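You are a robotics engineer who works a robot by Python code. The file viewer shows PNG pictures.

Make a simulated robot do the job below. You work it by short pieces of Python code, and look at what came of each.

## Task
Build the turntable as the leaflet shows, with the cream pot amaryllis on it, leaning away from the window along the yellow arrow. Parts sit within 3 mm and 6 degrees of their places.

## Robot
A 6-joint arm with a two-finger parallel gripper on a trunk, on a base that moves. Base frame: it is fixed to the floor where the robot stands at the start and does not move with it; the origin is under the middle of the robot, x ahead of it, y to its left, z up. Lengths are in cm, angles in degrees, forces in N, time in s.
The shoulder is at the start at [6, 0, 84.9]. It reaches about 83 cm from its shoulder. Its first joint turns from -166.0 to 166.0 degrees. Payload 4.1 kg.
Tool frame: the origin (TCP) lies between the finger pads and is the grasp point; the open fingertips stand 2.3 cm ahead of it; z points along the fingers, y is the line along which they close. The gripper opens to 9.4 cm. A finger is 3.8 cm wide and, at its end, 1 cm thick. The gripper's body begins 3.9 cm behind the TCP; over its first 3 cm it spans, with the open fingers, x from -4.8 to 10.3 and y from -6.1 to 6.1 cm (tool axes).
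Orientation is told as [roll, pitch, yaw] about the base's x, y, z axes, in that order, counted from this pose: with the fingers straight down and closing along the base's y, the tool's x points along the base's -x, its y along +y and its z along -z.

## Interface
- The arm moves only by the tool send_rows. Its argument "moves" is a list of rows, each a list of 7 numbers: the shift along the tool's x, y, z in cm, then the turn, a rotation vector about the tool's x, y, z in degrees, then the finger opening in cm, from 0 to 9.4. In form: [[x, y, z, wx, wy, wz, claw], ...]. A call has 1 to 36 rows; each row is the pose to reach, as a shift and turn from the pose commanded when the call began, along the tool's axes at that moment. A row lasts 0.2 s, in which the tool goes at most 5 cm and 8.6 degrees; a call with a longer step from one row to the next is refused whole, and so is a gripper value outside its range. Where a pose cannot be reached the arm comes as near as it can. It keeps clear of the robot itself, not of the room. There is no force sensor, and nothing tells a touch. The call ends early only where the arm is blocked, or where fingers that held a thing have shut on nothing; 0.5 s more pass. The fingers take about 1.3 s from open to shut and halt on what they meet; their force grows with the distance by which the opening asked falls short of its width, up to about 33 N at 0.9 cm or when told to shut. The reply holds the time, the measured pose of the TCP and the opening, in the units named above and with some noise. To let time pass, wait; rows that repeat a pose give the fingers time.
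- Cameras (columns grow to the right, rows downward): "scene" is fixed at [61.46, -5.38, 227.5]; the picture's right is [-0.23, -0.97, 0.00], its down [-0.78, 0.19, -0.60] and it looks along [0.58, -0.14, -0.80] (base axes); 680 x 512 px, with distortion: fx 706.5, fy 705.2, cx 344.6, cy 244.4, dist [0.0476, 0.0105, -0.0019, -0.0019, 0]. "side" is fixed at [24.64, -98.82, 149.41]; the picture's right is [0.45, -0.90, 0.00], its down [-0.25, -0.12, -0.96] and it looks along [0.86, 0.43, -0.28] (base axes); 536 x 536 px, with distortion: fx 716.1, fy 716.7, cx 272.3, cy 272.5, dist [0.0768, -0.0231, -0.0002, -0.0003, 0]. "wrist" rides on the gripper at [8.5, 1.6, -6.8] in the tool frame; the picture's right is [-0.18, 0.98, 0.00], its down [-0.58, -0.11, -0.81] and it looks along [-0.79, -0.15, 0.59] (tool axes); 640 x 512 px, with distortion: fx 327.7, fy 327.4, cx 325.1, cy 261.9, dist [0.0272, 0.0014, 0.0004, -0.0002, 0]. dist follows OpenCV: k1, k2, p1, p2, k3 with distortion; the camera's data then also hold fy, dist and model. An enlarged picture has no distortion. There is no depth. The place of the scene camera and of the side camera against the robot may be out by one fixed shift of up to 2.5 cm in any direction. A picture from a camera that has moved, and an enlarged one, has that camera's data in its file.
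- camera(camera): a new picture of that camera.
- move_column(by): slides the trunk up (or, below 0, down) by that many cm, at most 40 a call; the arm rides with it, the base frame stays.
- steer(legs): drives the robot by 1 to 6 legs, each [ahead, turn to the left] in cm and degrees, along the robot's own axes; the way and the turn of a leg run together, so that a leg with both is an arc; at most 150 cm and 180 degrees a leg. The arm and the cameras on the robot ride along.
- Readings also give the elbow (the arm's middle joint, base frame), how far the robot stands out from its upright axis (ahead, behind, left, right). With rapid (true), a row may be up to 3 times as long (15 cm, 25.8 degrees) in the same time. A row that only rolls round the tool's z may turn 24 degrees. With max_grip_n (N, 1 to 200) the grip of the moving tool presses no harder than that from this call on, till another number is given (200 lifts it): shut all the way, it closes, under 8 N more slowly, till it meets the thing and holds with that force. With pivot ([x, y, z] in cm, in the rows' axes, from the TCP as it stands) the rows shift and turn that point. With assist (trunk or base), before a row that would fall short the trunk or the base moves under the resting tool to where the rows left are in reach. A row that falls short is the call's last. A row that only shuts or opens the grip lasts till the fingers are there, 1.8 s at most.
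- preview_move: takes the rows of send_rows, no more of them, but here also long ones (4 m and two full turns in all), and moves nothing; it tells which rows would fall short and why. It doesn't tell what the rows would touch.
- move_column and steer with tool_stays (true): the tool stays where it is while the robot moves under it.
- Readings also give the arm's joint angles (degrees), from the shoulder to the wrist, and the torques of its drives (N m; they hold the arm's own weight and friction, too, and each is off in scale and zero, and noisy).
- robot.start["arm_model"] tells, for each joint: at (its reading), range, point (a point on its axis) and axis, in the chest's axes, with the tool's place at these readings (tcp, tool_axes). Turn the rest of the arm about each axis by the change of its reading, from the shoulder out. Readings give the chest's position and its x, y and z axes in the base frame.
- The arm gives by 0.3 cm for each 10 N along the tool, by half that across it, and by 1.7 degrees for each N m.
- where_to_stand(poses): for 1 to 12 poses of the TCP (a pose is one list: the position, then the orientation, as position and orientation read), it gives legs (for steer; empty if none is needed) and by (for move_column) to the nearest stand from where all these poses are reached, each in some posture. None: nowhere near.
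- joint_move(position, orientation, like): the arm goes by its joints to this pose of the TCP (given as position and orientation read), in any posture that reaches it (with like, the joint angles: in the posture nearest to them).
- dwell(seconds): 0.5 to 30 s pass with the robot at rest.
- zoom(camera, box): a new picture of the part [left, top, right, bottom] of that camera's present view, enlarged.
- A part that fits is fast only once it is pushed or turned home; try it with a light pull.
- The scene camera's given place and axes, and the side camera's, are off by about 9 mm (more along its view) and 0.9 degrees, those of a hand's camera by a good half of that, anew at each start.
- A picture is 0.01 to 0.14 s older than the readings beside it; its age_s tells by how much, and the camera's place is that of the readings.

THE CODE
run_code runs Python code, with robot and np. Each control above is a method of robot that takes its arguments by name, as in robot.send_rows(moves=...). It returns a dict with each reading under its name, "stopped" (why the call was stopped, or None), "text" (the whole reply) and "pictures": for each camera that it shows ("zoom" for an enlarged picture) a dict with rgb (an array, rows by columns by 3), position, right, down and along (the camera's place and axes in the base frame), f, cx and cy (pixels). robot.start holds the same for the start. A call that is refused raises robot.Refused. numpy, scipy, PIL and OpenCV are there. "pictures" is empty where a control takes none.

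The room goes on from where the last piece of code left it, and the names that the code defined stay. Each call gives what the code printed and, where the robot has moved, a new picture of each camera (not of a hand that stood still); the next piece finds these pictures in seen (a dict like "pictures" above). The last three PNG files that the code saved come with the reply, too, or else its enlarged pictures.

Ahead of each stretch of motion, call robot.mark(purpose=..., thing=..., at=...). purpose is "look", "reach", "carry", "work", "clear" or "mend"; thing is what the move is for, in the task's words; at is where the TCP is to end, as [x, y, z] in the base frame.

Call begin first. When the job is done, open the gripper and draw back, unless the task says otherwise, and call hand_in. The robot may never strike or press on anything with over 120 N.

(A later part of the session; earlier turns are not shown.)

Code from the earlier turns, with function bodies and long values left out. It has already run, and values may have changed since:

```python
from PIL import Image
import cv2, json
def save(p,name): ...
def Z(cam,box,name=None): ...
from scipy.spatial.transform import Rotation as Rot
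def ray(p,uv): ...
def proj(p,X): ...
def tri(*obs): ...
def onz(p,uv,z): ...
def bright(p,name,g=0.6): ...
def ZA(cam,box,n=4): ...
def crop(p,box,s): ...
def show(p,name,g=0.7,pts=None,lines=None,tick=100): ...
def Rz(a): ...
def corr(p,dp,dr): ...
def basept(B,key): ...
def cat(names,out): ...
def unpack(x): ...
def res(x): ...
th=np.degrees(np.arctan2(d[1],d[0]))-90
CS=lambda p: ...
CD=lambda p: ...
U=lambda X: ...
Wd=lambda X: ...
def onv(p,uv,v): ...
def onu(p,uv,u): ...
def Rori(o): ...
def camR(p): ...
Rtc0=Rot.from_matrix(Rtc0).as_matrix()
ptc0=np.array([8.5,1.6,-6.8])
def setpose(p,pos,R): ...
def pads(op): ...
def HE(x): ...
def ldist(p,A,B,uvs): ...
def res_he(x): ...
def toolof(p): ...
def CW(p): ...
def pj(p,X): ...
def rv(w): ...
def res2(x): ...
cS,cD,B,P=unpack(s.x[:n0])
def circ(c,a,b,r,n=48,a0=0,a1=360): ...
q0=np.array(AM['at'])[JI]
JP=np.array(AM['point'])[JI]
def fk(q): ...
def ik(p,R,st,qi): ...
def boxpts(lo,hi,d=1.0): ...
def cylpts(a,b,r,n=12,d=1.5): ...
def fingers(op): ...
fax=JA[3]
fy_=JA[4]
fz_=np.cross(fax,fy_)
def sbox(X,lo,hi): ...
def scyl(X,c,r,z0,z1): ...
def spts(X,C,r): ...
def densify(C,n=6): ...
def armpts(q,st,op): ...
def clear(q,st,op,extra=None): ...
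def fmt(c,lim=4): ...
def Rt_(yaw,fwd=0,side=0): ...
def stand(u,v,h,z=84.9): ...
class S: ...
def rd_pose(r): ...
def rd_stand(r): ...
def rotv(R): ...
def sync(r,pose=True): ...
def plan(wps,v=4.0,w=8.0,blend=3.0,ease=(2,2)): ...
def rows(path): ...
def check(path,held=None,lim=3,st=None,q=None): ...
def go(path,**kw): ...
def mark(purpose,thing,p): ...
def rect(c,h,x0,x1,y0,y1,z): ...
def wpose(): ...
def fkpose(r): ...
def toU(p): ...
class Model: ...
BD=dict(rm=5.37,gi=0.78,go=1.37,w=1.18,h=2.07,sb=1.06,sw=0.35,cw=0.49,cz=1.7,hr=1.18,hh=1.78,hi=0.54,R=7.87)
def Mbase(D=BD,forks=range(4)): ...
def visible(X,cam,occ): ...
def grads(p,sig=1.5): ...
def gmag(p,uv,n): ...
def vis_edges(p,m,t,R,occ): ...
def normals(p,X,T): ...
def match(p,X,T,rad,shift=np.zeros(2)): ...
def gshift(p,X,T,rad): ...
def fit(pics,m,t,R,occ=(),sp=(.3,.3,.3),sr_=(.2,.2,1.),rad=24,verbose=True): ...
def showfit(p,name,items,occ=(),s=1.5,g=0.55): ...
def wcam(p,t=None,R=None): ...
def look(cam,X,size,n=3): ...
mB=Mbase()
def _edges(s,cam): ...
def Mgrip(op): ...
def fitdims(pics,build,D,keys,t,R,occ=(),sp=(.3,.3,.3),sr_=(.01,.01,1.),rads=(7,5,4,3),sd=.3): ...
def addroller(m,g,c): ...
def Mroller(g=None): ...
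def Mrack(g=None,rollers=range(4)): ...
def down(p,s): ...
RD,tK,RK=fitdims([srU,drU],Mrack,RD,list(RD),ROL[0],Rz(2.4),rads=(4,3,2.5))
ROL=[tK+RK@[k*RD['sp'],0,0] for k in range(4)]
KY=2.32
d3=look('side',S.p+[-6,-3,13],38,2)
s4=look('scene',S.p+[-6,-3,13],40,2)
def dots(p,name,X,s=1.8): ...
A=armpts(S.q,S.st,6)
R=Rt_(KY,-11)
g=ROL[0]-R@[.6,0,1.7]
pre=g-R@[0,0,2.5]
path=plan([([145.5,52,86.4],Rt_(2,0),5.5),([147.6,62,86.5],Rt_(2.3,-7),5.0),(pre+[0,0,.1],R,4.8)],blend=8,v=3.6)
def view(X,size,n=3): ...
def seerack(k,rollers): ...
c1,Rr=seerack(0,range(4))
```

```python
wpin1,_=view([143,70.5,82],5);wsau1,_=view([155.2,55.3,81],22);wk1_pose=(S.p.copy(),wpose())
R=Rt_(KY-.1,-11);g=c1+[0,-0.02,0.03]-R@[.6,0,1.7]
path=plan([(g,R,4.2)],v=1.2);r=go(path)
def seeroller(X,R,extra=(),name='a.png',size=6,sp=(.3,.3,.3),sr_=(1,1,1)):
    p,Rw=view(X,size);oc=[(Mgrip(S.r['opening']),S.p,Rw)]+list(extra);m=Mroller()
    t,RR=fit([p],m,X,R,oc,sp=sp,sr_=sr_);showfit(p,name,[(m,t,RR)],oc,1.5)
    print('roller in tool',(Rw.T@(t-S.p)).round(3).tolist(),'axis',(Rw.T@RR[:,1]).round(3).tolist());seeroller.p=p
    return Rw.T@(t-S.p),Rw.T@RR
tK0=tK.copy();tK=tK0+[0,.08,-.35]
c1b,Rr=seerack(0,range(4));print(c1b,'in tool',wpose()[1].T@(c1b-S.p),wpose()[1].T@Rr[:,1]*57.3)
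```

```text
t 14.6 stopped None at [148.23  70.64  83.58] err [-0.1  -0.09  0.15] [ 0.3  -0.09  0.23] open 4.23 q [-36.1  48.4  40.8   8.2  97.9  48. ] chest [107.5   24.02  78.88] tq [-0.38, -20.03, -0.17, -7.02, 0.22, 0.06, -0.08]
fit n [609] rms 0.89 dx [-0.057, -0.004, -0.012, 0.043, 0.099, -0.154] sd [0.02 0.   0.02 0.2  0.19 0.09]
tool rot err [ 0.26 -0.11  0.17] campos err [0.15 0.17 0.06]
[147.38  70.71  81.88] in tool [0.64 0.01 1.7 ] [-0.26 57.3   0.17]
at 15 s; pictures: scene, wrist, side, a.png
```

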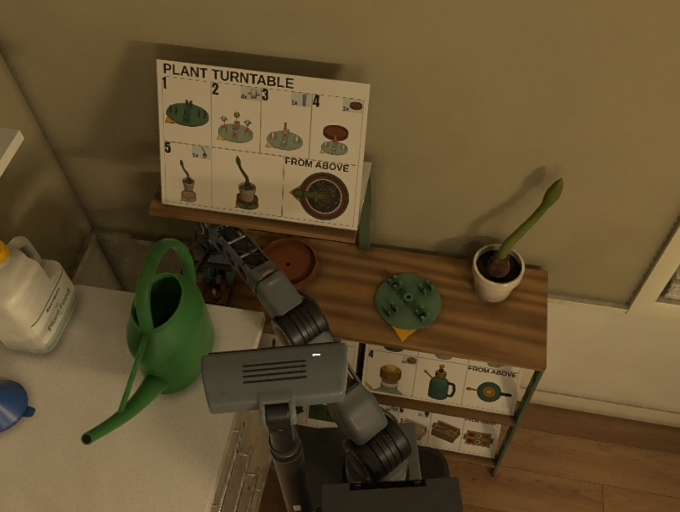

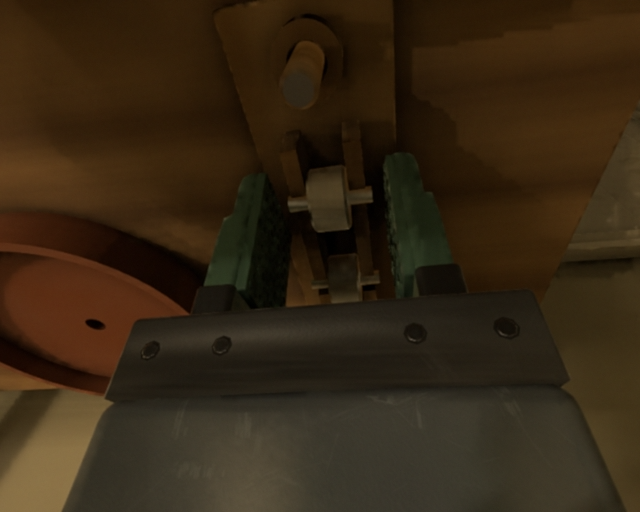

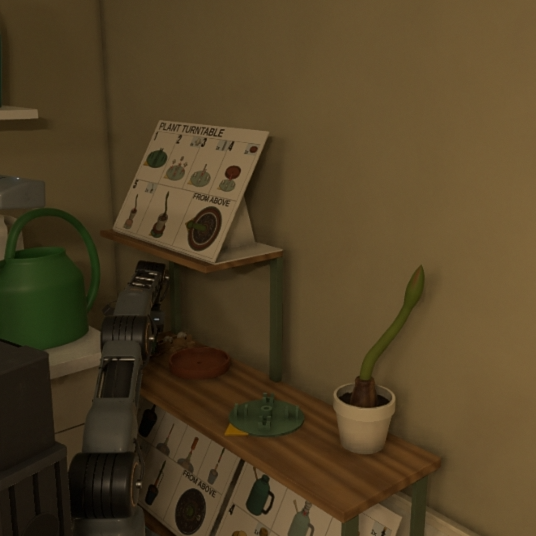

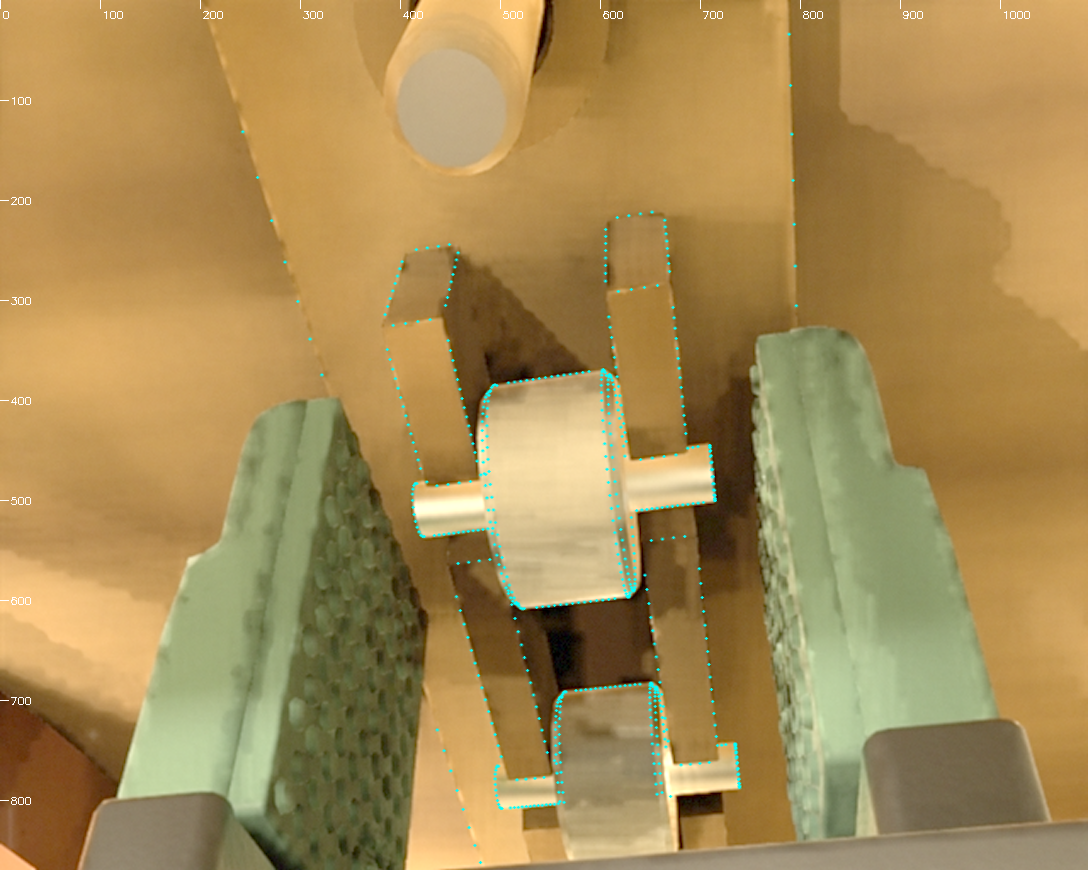

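```python
wpin2,_=view([143,70.5,82.3],5);wk2=seerack.p;wk2_pose=(S.p.copy(),wpose(),c1b,Rr)
r=go([(S.p,S.R,0.0)],max_grip_n=9)
RD['hw']=0.68;RD['ch']=0.1
hp,hR=seeroller(c1b,Rr,[(Mrack(RD,[]),c1b,Rr)])
show(seeroller.p,'b.png',.55,lines=[l@wpose()[1].T+S.p for l in pads(r['opening'])])
```

```text
t 16.1 stopped None at [148.21  70.63  83.56] err [-0.12 -0.1   0.13] [ 0.1  -0.1  -0.24] open 3.05 q [-36.   48.3  41.    8.3  97.8  48.3] chest [107.49  24.02  78.88] tq [0.15, -19.56, 0.21, -6.57, 0.04, 0.2, -0.07]
fit n [236] rms 0.95 dx [-0.055, 0.01, 0.144, -0.306, -0.012, -0.23] sd [0.02 0.   0.03 0.23 1.   0.2 ]
roller in tool [0.721, 0.021, 1.572] axis [-0.004, 1.0, 0.008]
at 16 s; pictures: scene, wrist, side, a.png, b.png
```

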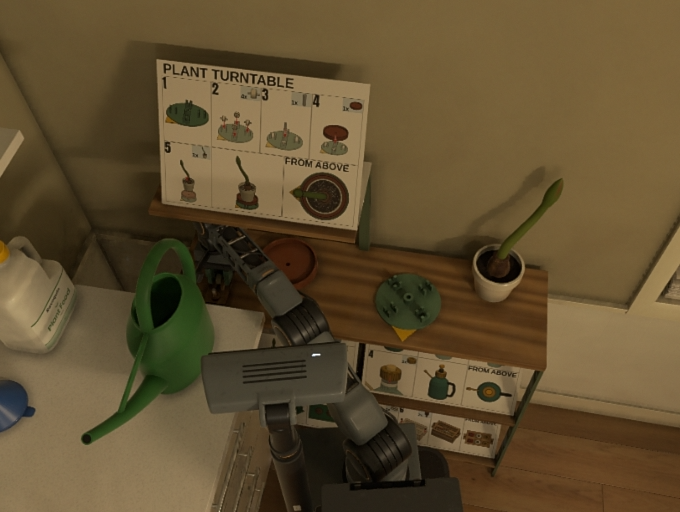

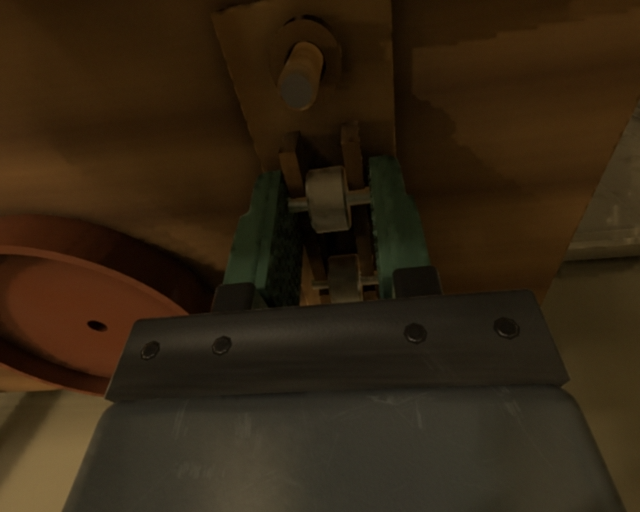

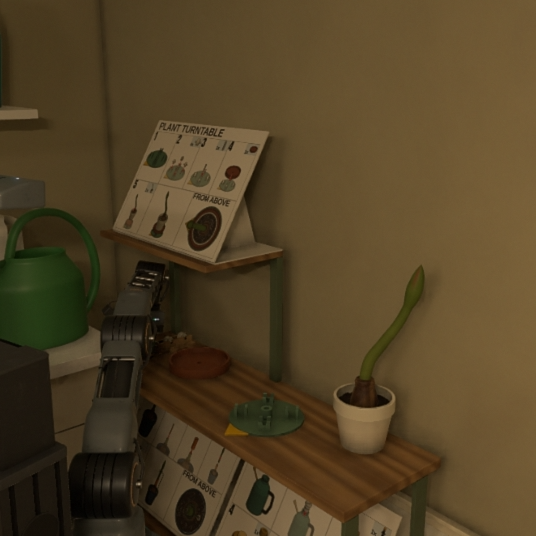

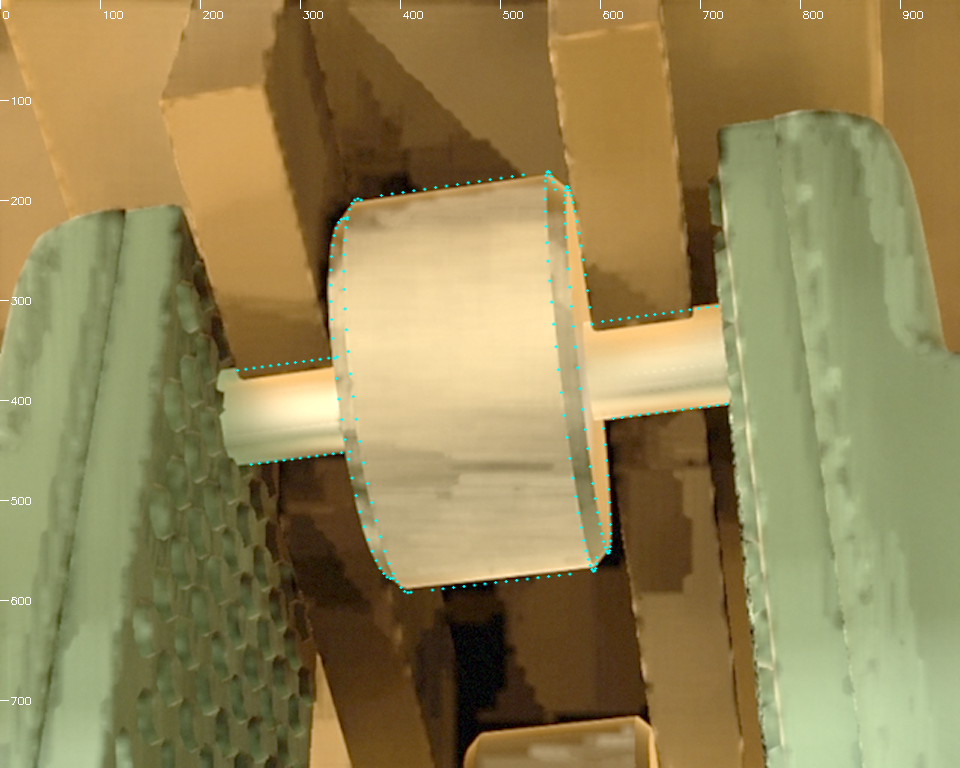

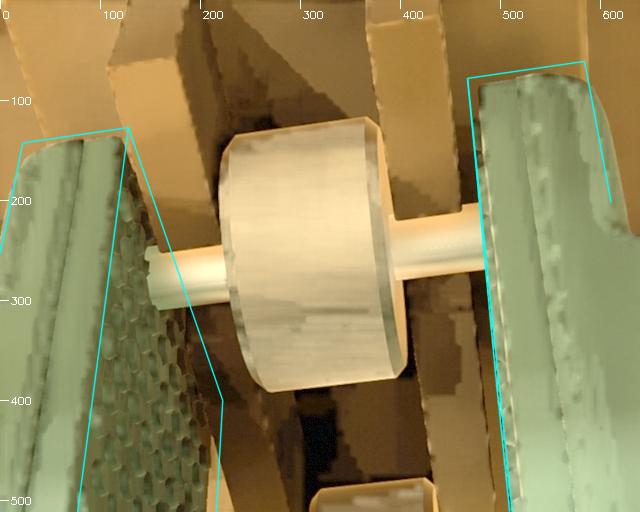

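```python
RD2,_,_=fitdims([wk2],Mroller,RD,['R','hw','ch','ar','al'],c1b,Rr,[(Mrack(RD,[]),c1b,Rr)],sp=(.005,.02,.005),sr_=(.1,.1,.3),rads=(3,2,2))
RD=RD2
hp,hR=seeroller(c1b,Rr,[(Mrack(RD,[]),c1b,Rr)])
BY=B[3]-th-0.05;tB=np.array([150.27,24.08,80.70]);RB=Rz(BY)
def fork(k,t=None,R=None):
    t=tB if t is None else t;R=RB if R is None else R
    return t+R@Rz(90*k)@[BD['rm'],0,BD['sb']+0.3],R@Rz(90*k)@[1,0,0]
def rollerpts(h): return cylpts(h-[0,.69,0],h+[0,.69,0],1.2,16)
k=1;seat,axd=fork(k);Rp=Rt_(BY-180);hov=seat+[0,0,2.35]-Rp@hp;print(seat,hov)
wps=[(S.p+[0,0,1.0],S.R,0,1.2),(S.p+[0.3,0,3.0],S.R,0,1.8),([147.3,61,86.5],Rt_(9,-6),0),([145.3,50,86.5],Rt_(20,0),0),([147.5,34,86.9],Rt_(35,0),0),(hov+[-1,2.5,.7],Rp,0),(hov,Rp,0,2.5)]
path=plan(wps,blend=[.5,1.0,5,6,6,1.5],v=4);m=check(path,rollerpts(hp))
print(robot.preview_move(moves=rows(path))['text'])
for p,_,_ in path[:7]:print(p)
```

```text
rms 0.43 [147.382, 70.716, 81.878] [0.05 0.1  2.22] {'R': 1.202, 'hw': 0.696, 'ch': 0.097, 'ar': 0.301, 'al': 1.596, 'sp': 4.482, 'gi': 0.768, 'go': 1.366, 'top': 0.377, 'pz': -1.434, 'x0': -2.27, 'x1': 15.639, 'pw': 2.672, 'px0': -6.08, 'px1': 15.8}
fit n [221] rms 0.53 dx [0.034, -0.011, -0.008, -0.335, -0.012, -0.215] sd [0.02 0.   0.03 0.23 1.   0.19]
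roller in tool [0.605, -0.004, 1.704] axis [-0.004, 1.0, 0.008]
[154.08  20.3   82.06] [154.51  20.73  86.11]
18 rows; ikerr 0.0 qmin [-36.  -2.  35.  -0.  74. -52.] qmax [ 20.  50. 108.   8. 103.  49.] upper/fore@6:1.5 shelf/held@0:1.0 counter/cam@6:2.3 can/cam@2:2.5 saucer/fing@5:1.1 pin/fing@0:2.5 rack/held@0:0.2 base/held@17:2.4
every row is in reach
[148.33  70.73  83.81]
[148.37  70.73  84.68]
[148.53  70.01  86.41]
[148.02  66.27  86.46]
[147.48  62.54  86.48]
[146.88  58.81  86.5 ]
[146.23  55.09  86.5 ]
at 16 s; pictures: scene, wrist, side, a.png
```

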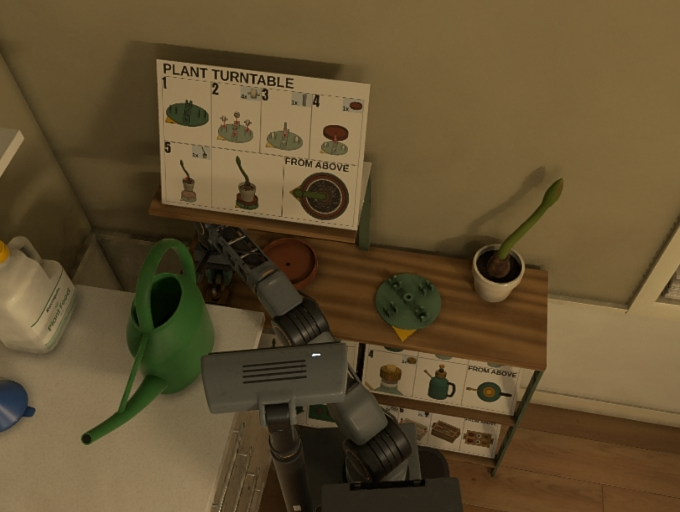

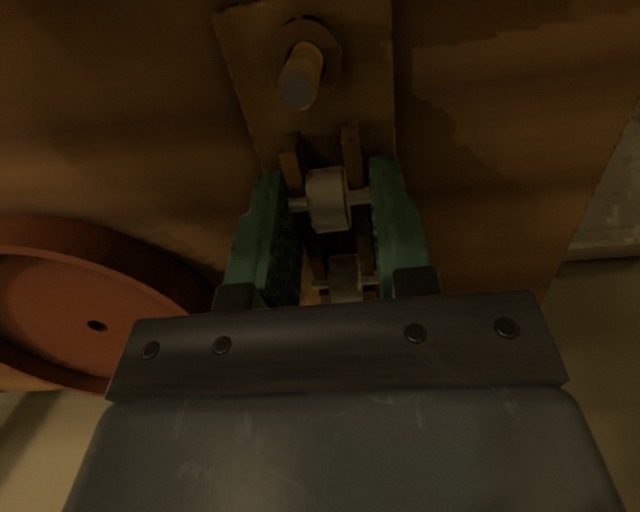

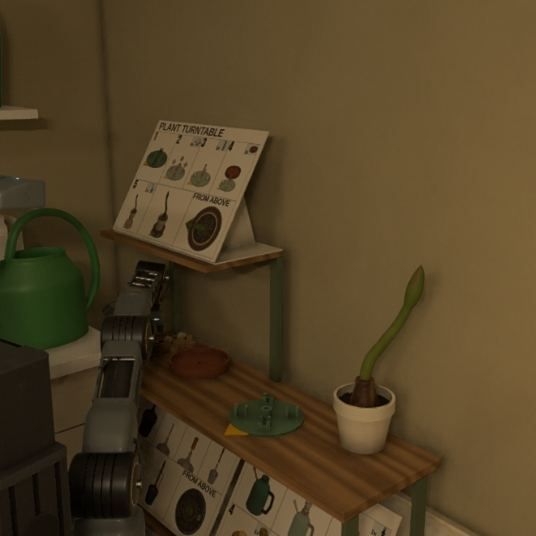

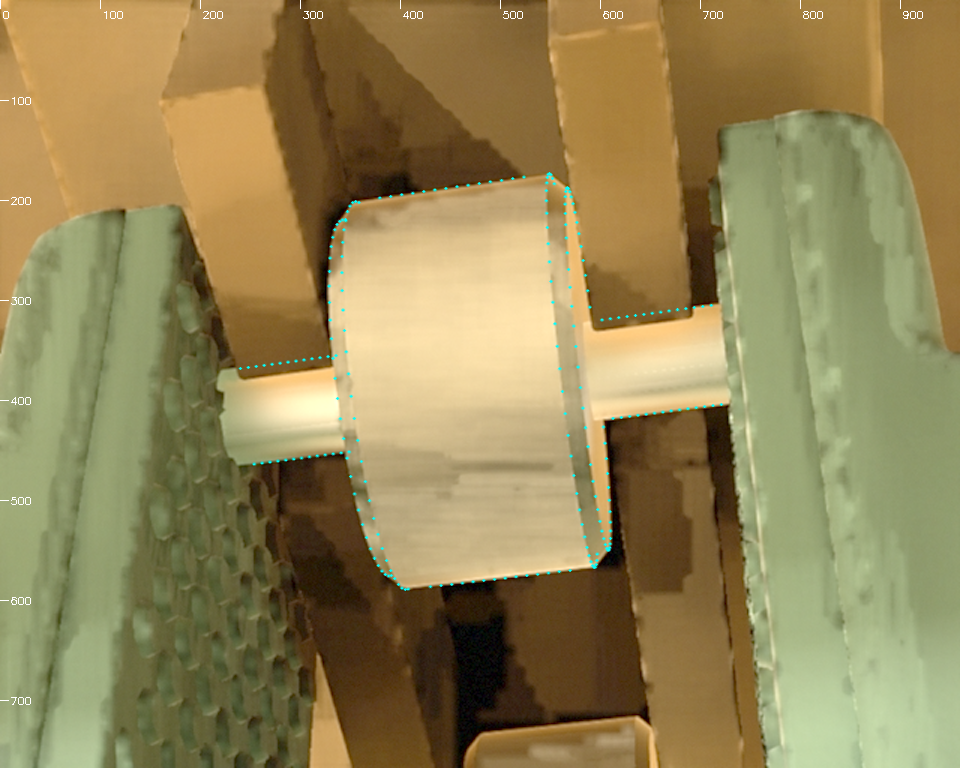

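```python
def plan(wps,v=4.2,w=8.0,blend=3.0,acc=1.1):
    Ps=[S.p]+[np.array(a[0],float) for a in wps];Rs=[S.R]+[a[1] for a in wps];Os=[S.op]+[a[2] for a in wps]
    Vs=[a[3] if len(a)>3 else v for a in wps]
    Q=[Rot.from_matrix(R).as_quat() for R in Rs]
    for i in range(1,len(Q)):
        if Q[i]@Q[i-1]<0:Q[i]=-Q[i]
    K=[np.r_[p,q,o] for p,q,o in zip(Ps,Q,Os)]
    Ln=[max(np.linalg.norm(Ps[i+1]-Ps[i]),1e-6) for i in range(len(wps))]
    pts=[];vv=[];cur=K[0]
    for i in range(len(wps)):
        if i<len(wps)-1:
            b=blend[i] if isinstance(blend,list) else blend;b=b if isinstance(b,tuple) else (b,b)
            a_=K[i+1]+(K[i]-K[i+1])*min(0.5 if i else .9,b[0]/Ln[i]);c_=K[i+1]+(K[i+2]-K[i+1])*min(0.5 if i<len(wps)-2 else .9,b[1]/Ln[i+1])
            pts+=list(np.linspace(cur,a_,60)[:-1]);vv+=[Vs[i]]*59
            for t in np.linspace(0,1,40)[:-1]: pts.append((1-t)**2*a_+2*t*(1-t)*K[i+1]+t*t*c_);vv.append(Vs[i]*(1-t)+Vs[i+1]*t)
            cur=c_
        else: pts+=list(np.linspace(cur,K[-1],60));vv+=[Vs[i]]*60
    pts=np.array(pts);vv=np.array(vv,float);keep=np.r_[True,np.abs(np.diff(pts,axis=0)).max(1)>1e-8];pts=pts[keep];vv=vv[keep];RR=Rot.from_quat(pts[:,3:7])
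    dp=np.diff(pts[:,:3],axis=0);dl=np.linalg.norm(dp,axis=1)+1e-12;da=np.degrees((RR[1:]*RR[:-1].inv()).magnitude());do=np.abs(np.diff(pts[:,7]))
    ds=np.maximum.reduce([dl,da*0.4,do*.5])+1e-9
    lim=np.minimum.reduce([vv[1:]*ds/dl,w*ds/(da+1e-9),1.4*ds/(do+1e-9)]);lim=np.r_[0,np.minimum(lim[1:],lim[:-1]),0]
    tn=dp/ds[:,None];kap=np.linalg.norm(np.diff(tn,axis=0),axis=1)/((ds[1:]+ds[:-1])/2)+1e-9;lim[1:-1]=np.minimum(lim[1:-1],np.maximum(0.8,np.sqrt(1.3*acc/kap)))
    for i in range(1,len(lim)): lim[i]=min(lim[i],np.sqrt(lim[i-1]**2+2*acc*ds[i-1]))
    for i in range(len(lim)-2,-1,-1): lim[i]=min(lim[i],np.sqrt(lim[i+1]**2+2*acc*ds[i]))
    T=np.r_[0,np.cumsum(2*ds/(lim[1:]+lim[:-1]))];n=int(np.ceil(T[-1]));ts=np.arange(1,n+1)/n*T[-1]
    X=np.stack([np.interp(ts,T,pts[:,j]) for j in range(8)],1)
    return [(x[:3],Rot.from_quat(x[3:7]).as_matrix(),float(np.clip(round(x[7],3),0,9.4))) for x in X]
wps=[(S.p+[0.05,0,3.0],S.R,0,1.3),([147.3,61,86.5],Rt_(9,-6),0),([145.3,50,86.5],Rt_(20,0),0),([147.5,34,86.9],Rt_(35,0),0),(hov+[0,0,1.0],Rp,0),(hov,Rp,0,1.2)]
path=plan(wps,blend=[(0.9,2.5),5,6,6,(2.5,.7)]);m=check(path,rollerpts(hp))
for p,_,_ in path[:7]+path[-4:]:print(p)
mark('carry','first roller',seat-Rp@hp);r=go(path)
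def seebase(k,placed=(),size=15,name='b.png',X=None,held=None):
    Rw=wpose()[1];X=(tB+fork(k)[0])/2+[0,0,.5] if X is None else X
    p,Rw=view(X,size);held=held or (Mroller(),S.p+Rw@hp,Rw@hR)
    oc=[(Mgrip(S.r['opening']),S.p,Rw),held]+[(Mroller(),fork(j)[0],RB@Rz(90*j+90)) for j in placed]
    t,R=fit([p],mB,tB,RB,oc,sr_=(.3,.3,.5));showfit(p,name,[(mB,t,R)],oc,1.7);seebase.p=p
    return t,R
def relerr(k,t,R):
    Rw=wpose()[1];c=S.p+Rw@hp;F=R@Rz(90*k);e=F.T@(c-fork(k,t,R)[0]);a=F.T@Rw@hR[:,1];a*=np.sign(a[0])
    print('roller-seat (axial,tang,up)',e.round(3).tolist(),'axis yaw,tilt',np.degrees(a[1:]));return e,a,F
Rw=wpose()[1];hp,hR=seeroller(S.p+Rw@hp,Rw@hR);t,R_=seebase(k);e,a,F=relerr(k,t,R_)
def sidecheck(k,placed=(),name='c.png',cam='side'):
    Rw=wpose()[1];c=S.p+Rw@hp;p=look(cam,(c+tB)/2,15);g=(Mgrip(S.r['opening']),S.p,Rw);pl=[(Mroller(),fork(j)[0],RB@Rz(90*j+90)) for j in placed]
    t,R=fit([p],mB,U(B[:3]),RB,[g,(Mroller(),c,Rw@hR)]+pl,sp=(.05,.05,.05),rad=0)
    c2,R2=fit([p],Mroller(),c,Rw@hR,[g,(mB,t,R)]+pl,sp=(.1,.1,.1),sr_=(.3,.3,.3),rad=8)
    print(cam,'roller-seat',((R@Rz(90*k)).T@(c2-fork(k,t,R)[0])).round(3).tolist());showfit(p,name,[(mB,t,R),(Mroller(),c2,R2)],[g]+pl,2)
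sidecheck(k)
```

```text
19 rows; ikerr 0.0 qmin [-36.  -2.  35.  -0.  74. -52.] qmax [ 20.  50. 108.   8. 103.  49.] upper/fore@7:1.5 shelf/held@0:1.2 counter/cam@7:2.1 can/cam@3:2.2 saucer/fing@6:1.2 pin/fing@3:2.5 rack/held@0:0.3 base/held@18:2.4
[148.34  70.73  83.95]
[148.36  70.73  85.19]
[148.34  70.4   86.07]
[148.16  68.76  86.43]
[147.86  66.03  86.46]
[147.4   62.29  86.49]
[146.78  58.25  86.5 ]
[152.93  23.72  87.07]
[153.97  21.74  87.02]
[154.49  20.78  86.59]
[154.51  20.73  86.11]
t 20.3 stopped None at [154.41  20.64  86.19] err [-0.1  -0.09  0.08] [-0.07  0.07  0.13] open 3.05 q [ 20.4   8.   97.5  -0.1  74.6 -52. ] chest [107.5   24.    78.88] tq [-0.46, -11.6, 0.18, -7.01, -0.11, -0.12, -0.02]
fit n [235] rms 0.52 dx [0.014, 0.014, -0.011, 0.074, 0.074, -0.088] sd [0.02 0.01 0.02 0.72 0.72 0.22]
roller in tool [0.585, -0.005, 1.715] axis [-0.005, 1.0, 0.006]
fit n [538] rms 0.72 dx [0.277, -0.011, -0.042, 0.094, -0.132, 0.063] sd [0.01 0.01 0.02 0.12 0.15 0.08]
roller-seat (axial,tang,up) [-0.206, -0.166, 2.38] axis yaw,tilt [-0.24  0.19]
fit n [901] rms 0.79 dx [-0.017, 0.004, 0.007, 0.087, -0.079, 0.044] sd [0.03 0.03 0.02 0.1  0.11 0.08]
fit n [259] rms 0.92 dx [-0.17, 0.209, 0.069, -0.029, -0.029, 0.064] sd [0.06 0.07 0.04 0.29 0.29 0.28]
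side roller-seat [-0.234, 0.034, 2.327]
at 20 s; pictures: scene, wrist, side, a.png, b.png, c.png
```

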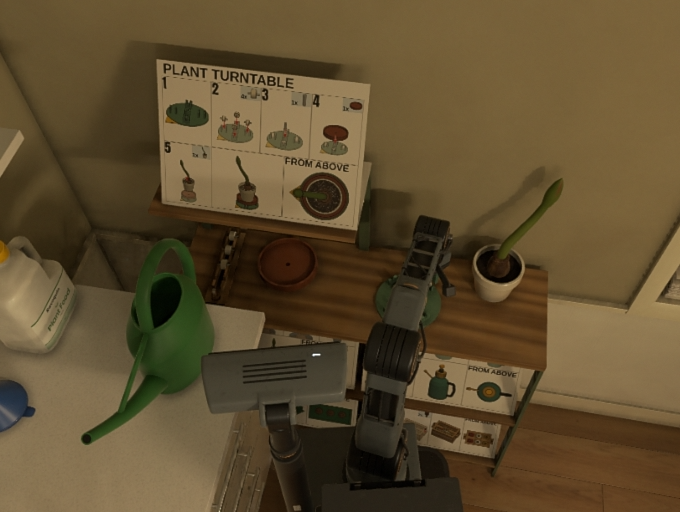

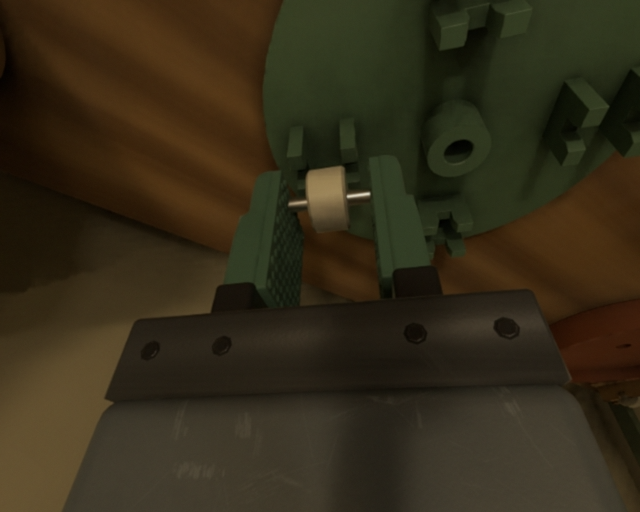

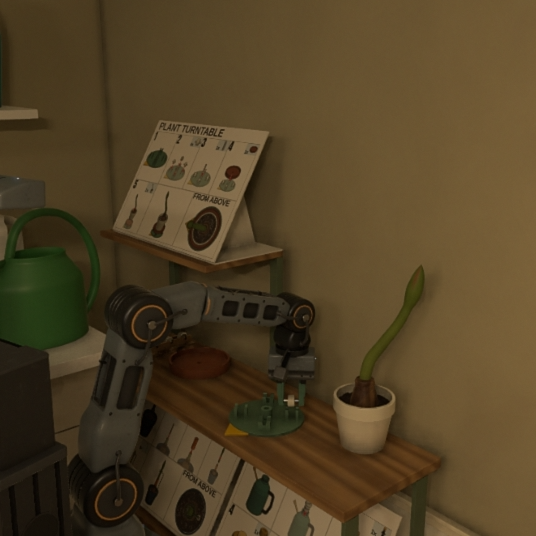

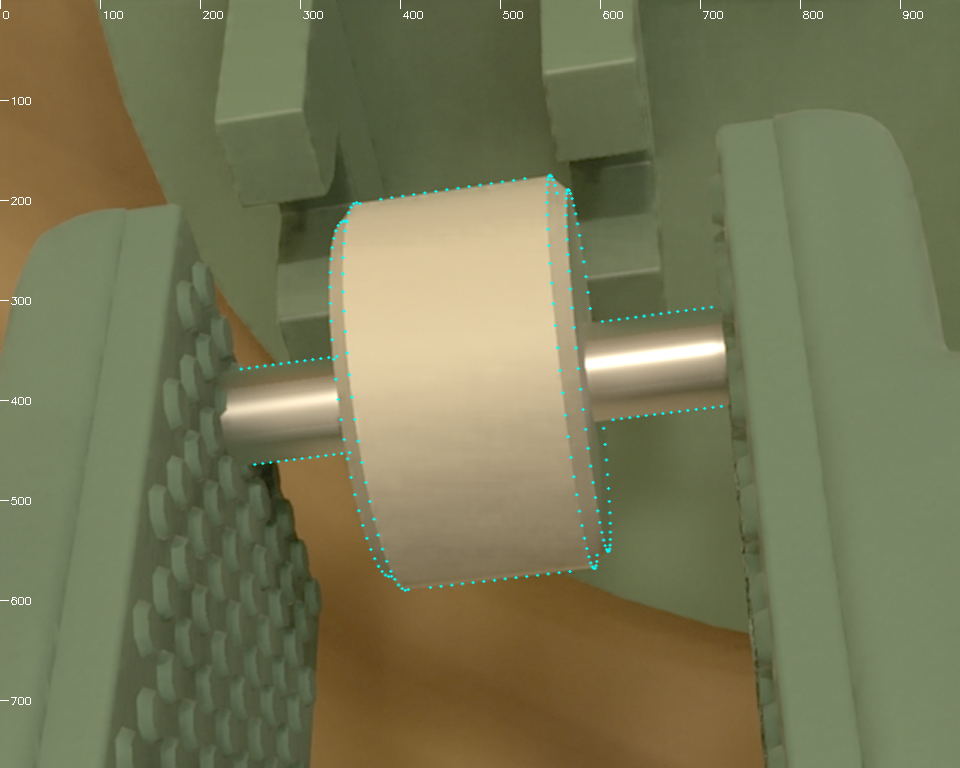

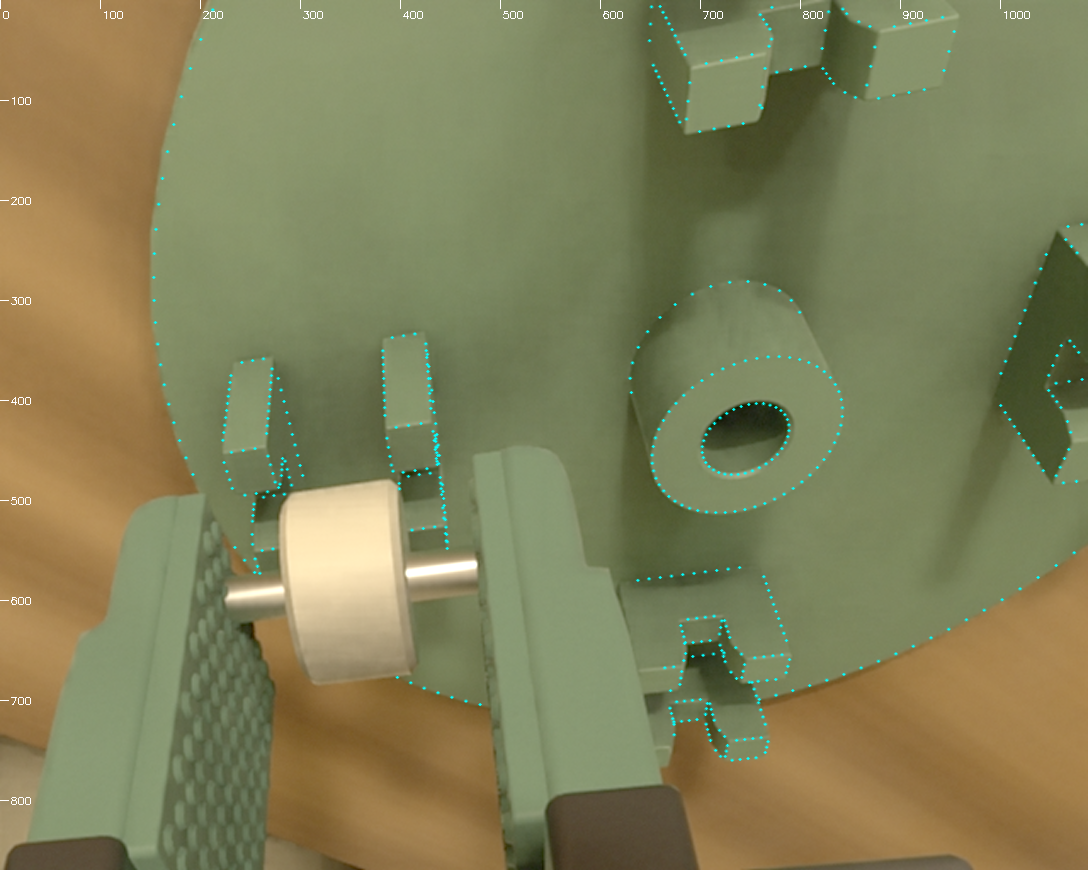

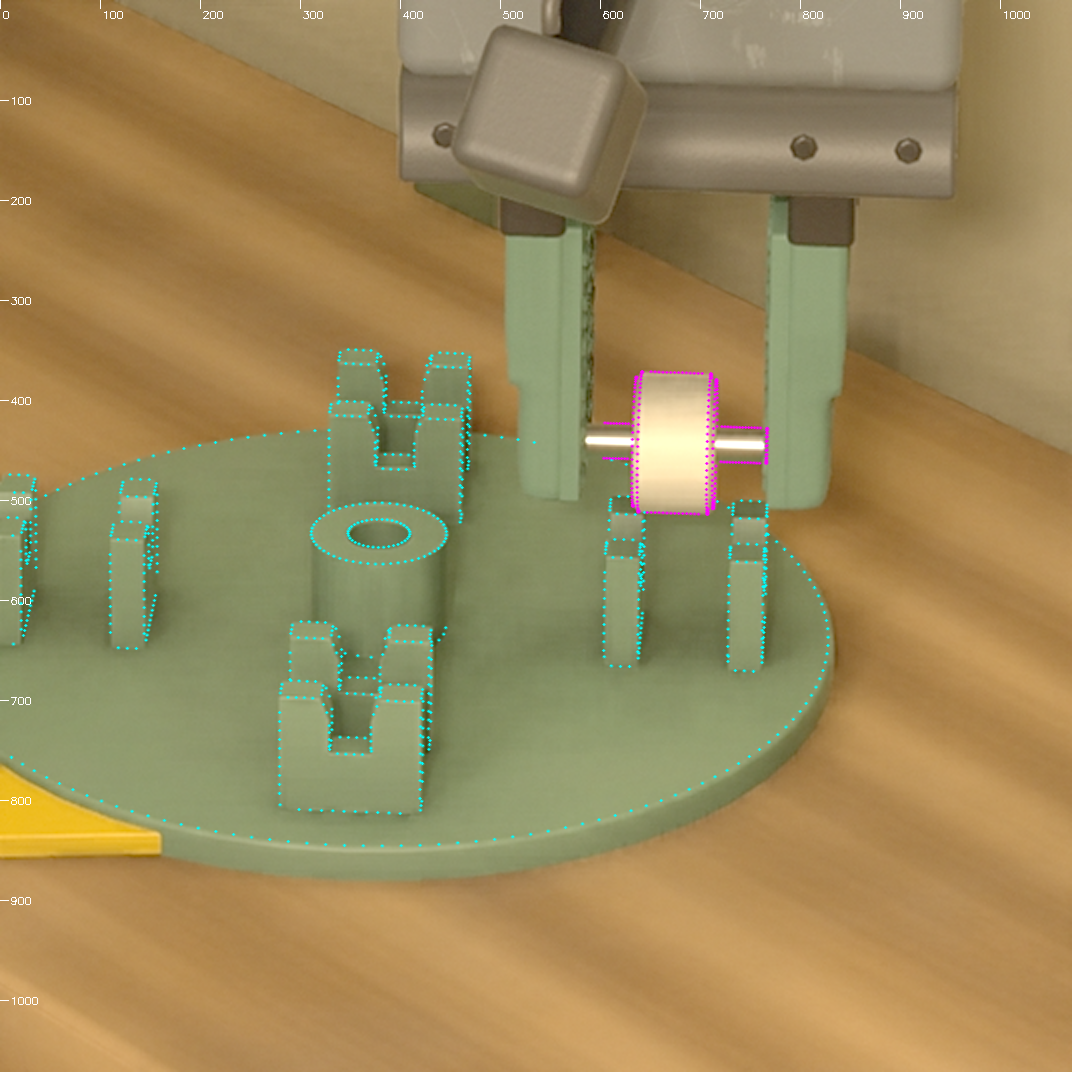

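```python
def lower(e,a,F,up,v=0.8,rot=True,mid=True):
    dR=rv(-(F@[0,-a[2],a[1]])*57.3) if rot else np.eye(3)
    c=S.p+S.R@hp;R=dR@S.R;p=c+F@[-e[0],-e[1],up-e[2]]-R@hp
    wps=[(p,R,S.op)]
    if mid and e[2]-up>0.7: wps=[(np.r_[p[:2],S.p[2]-0.15],R,S.op)]+wps
    return go(plan(wps,v=v,blend=.1,acc=.5))
r=lower(np.array([-0.215,-0.18,2.39]),a,F,1.95)
tB=t.copy();RB=Rz(BY+.05)
t,R_=seebase(k);e,a,F=relerr(k,t,R_);sidecheck(k)
```

```text
t 21.0 stopped None at [154.87  20.61  85.64] err [ 0.08 -0.1  -0.03] [ 0.22 -0.06 -0.1 ] open 3.05 q [ 20.5   8.8  97.2   0.4  74.2 -52.3] chest [107.5   24.    78.88] tq [-0.06, -11.52, -0.34, -6.88, 0.07, -0.1, -0.09]
fit n [514] rms 0.67 dx [-0.051, -0.064, -0.027, 0.091, -0.098, 0.013] sd [0.01 0.01 0.02 0.12 0.15 0.08]
roller-seat (axial,tang,up) [-0.01, 0.103, 1.967] axis yaw,tilt [-0.26 -0.21]
fit n [857] rms 0.79 dx [-0.014, 0.012, 0.008, 0.058, -0.048, -0.012] sd [0.03 0.03 0.02 0.1  0.11 0.08]
fit n [259] rms 0.87 dx [-0.15, 0.223, 0.113, -0.046, -0.046, 0.048] sd [0.06 0.07 0.04 0.29 0.29 0.29]
side roller-seat [-0.021, 0.236, 1.928]
at 21 s; pictures: scene, wrist, side, b.png, c.png
```

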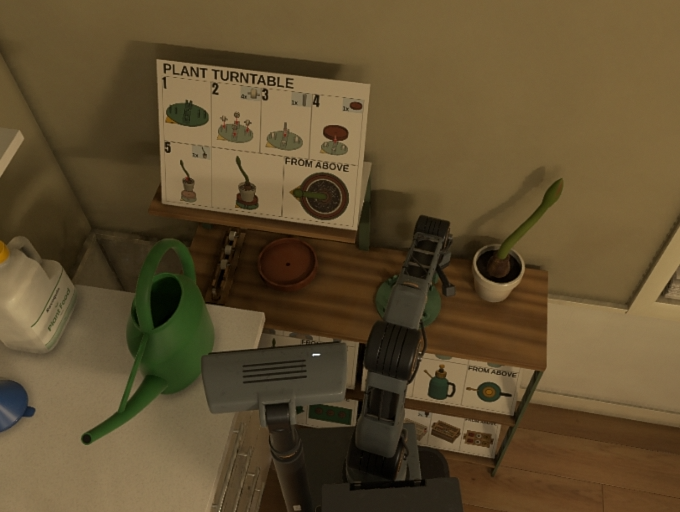

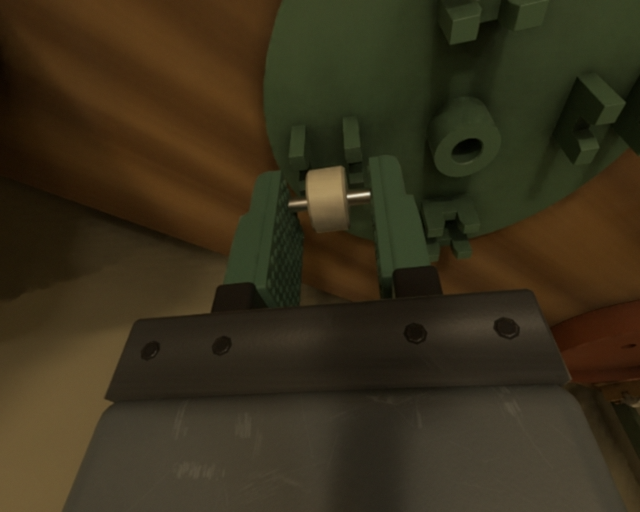

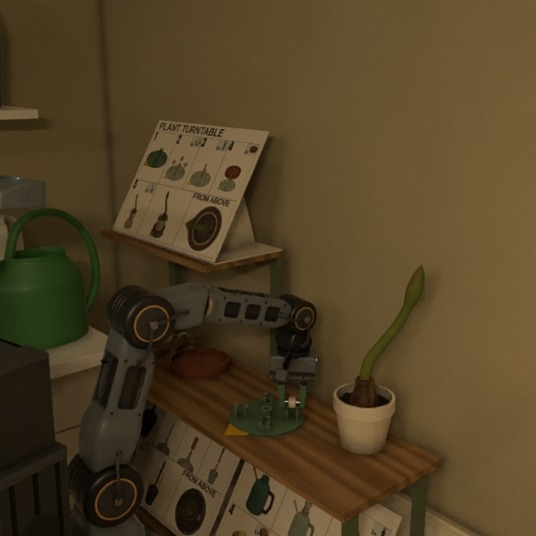

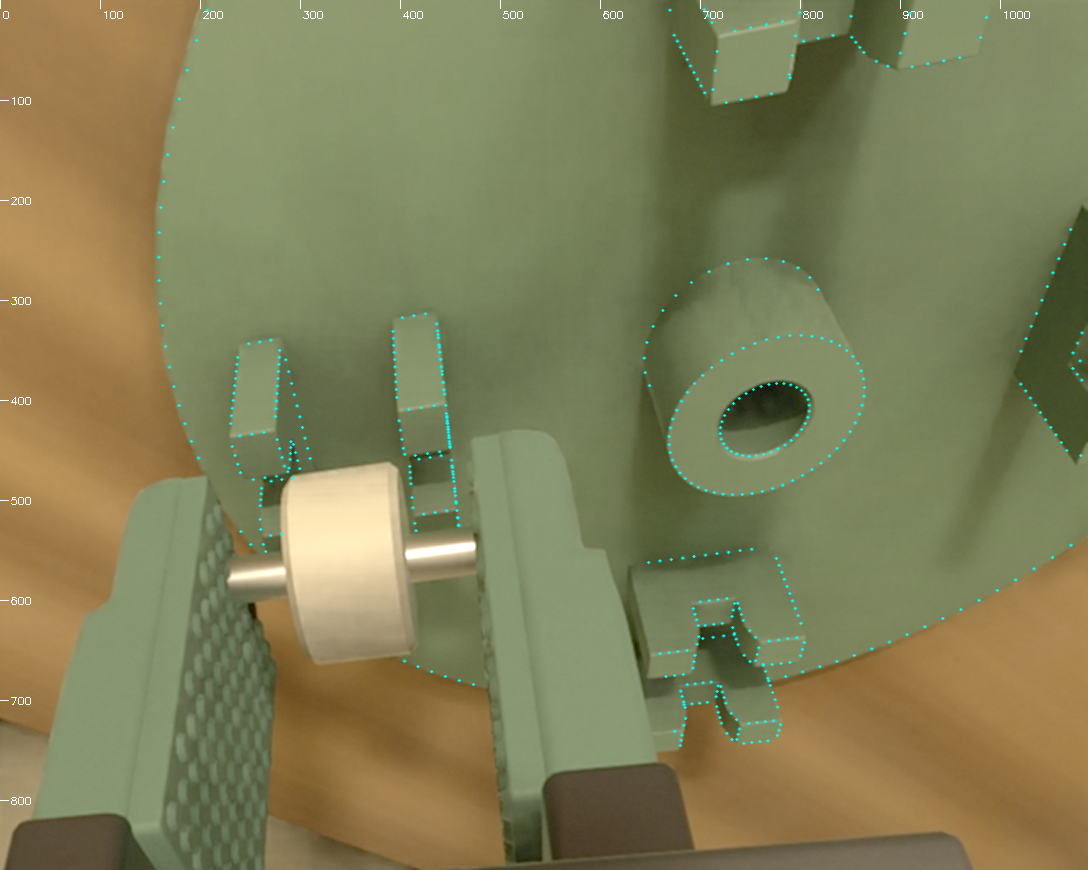

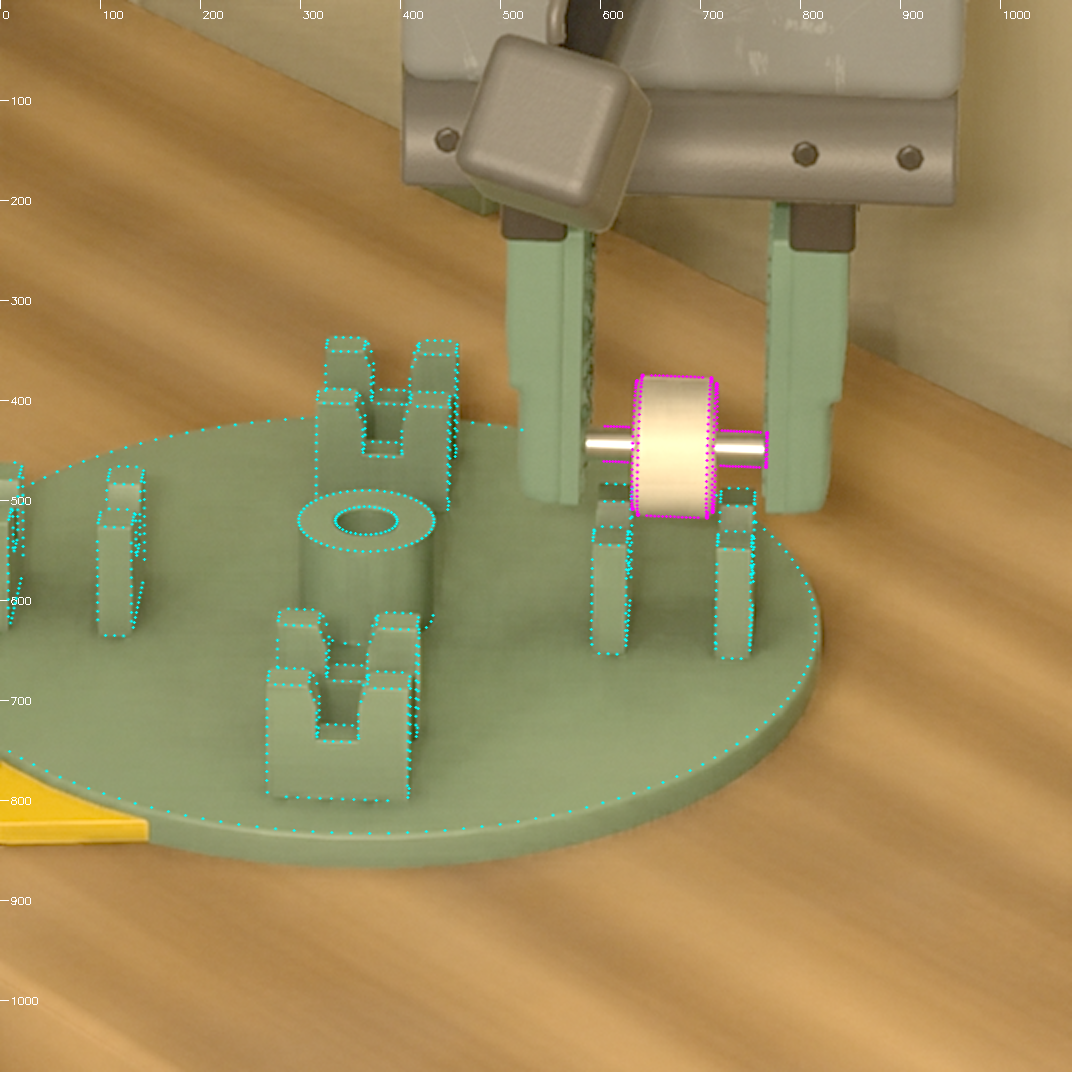

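```python
r=lower(np.array([-0.012,0.075,1.97]),a,F,0.75,rot=False,mid=False,v=.5)
tB=t.copy()
Rw=wpose()[1];hp,hR=seeroller(S.p+Rw@hp,Rw@hR,[(mB,tB,RB)],sp=(.03,.03,.03))
t,R_=seebase(k);e,a,F=relerr(k,t,R_)
if abs(e[0])<0.07 and abs(e[1])<0.1 and abs(e[2]-.75)<.12:
    r=lower(e*[.7,.7,1],a,F,-0.03,rot=False,mid=False,v=.4)
    Rw=wpose()[1];hp,hR=seeroller(S.p+Rw@hp,Rw@hR,[(mB,tB,RB)],sp=(.03,.03,.03))
    t,R_=seebase(k);e,a,F=relerr(k,t,R_)
sidecheck(k)
```

```text
t 22.3 stopped None at [154.63  20.7   84.38] err [-0.12  0.05 -0.07] [ 0.22 -0.06 -0.2 ] open 3.05 q [ 20.5   9.1  98.9   0.4  72.2 -52.3] chest [107.51  24.    78.88] tq [-0.23, -11.49, 0.28, -7.23, -0.02, -0.01, -0.01]
fit n [235] rms 0.58 dx [0.0, -0.001, -0.0, -0.057, -0.057, -0.024] sd [0.01 0.01 0.02 0.72 0.72 0.2 ]
roller in tool [0.585, -0.006, 1.715] axis [-0.006, 1.0, 0.008]
fit n [500] rms 0.72 dx [-0.019, -0.068, 0.01, 0.024, -0.031, 0.046] sd [0.01 0.01 0.01 0.12 0.14 0.08]
roller-seat (axial,tang,up) [-0.029, 0.081, 0.736] axis yaw,tilt [-0.33 -0.06]
t 23.2 stopped None at [154.62  20.5   83.7 ] err [-0.11 -0.09  0.01] [ 0.22 -0.06 -0.2 ] open 3.05 q [ 20.6   9.5  99.7   0.4  71.  -52.4] chest [107.49  24.01  78.88] tq [-0.17, -11.04, 0.26, -6.67, -0.01, -0.14, -0.01]
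fit n [210] rms 0.54 dx [0.001, 0.002, -0.001, 0.019, 0.021, 0.016] sd [0.01 0.01 0.02 0.72 0.72 0.2 ]
roller in tool [0.583, -0.005, 1.716] axis [-0.005, 1.0, 0.007]
fit n [516] rms 0.69 dx [-0.062, -0.026, -0.063, 0.064, -0.046, 0.089] sd [0.01 0.01 0.01 0.11 0.13 0.08]
roller-seat (axial,tang,up) [0.05, 0.023, 0.045] axis yaw,tilt [-0.31 -0.1 ]
fit n [828] rms 0.75 dx [-0.018, 0.009, 0.003, 0.088, -0.065, -0.03] sd [0.03 0.03 0.02 0.1  0.11 0.08]
fit n [218] rms 0.95 dx [-0.098, 0.219, 0.178, 0.01, 0.01, 0.01] sd [0.06 0.07 0.05 0.29 0.29 0.28]
side roller-seat [0.054, 0.147, 0.012]
at 23 s; pictures: scene, wrist, side, a.png, b.png, c.png
```

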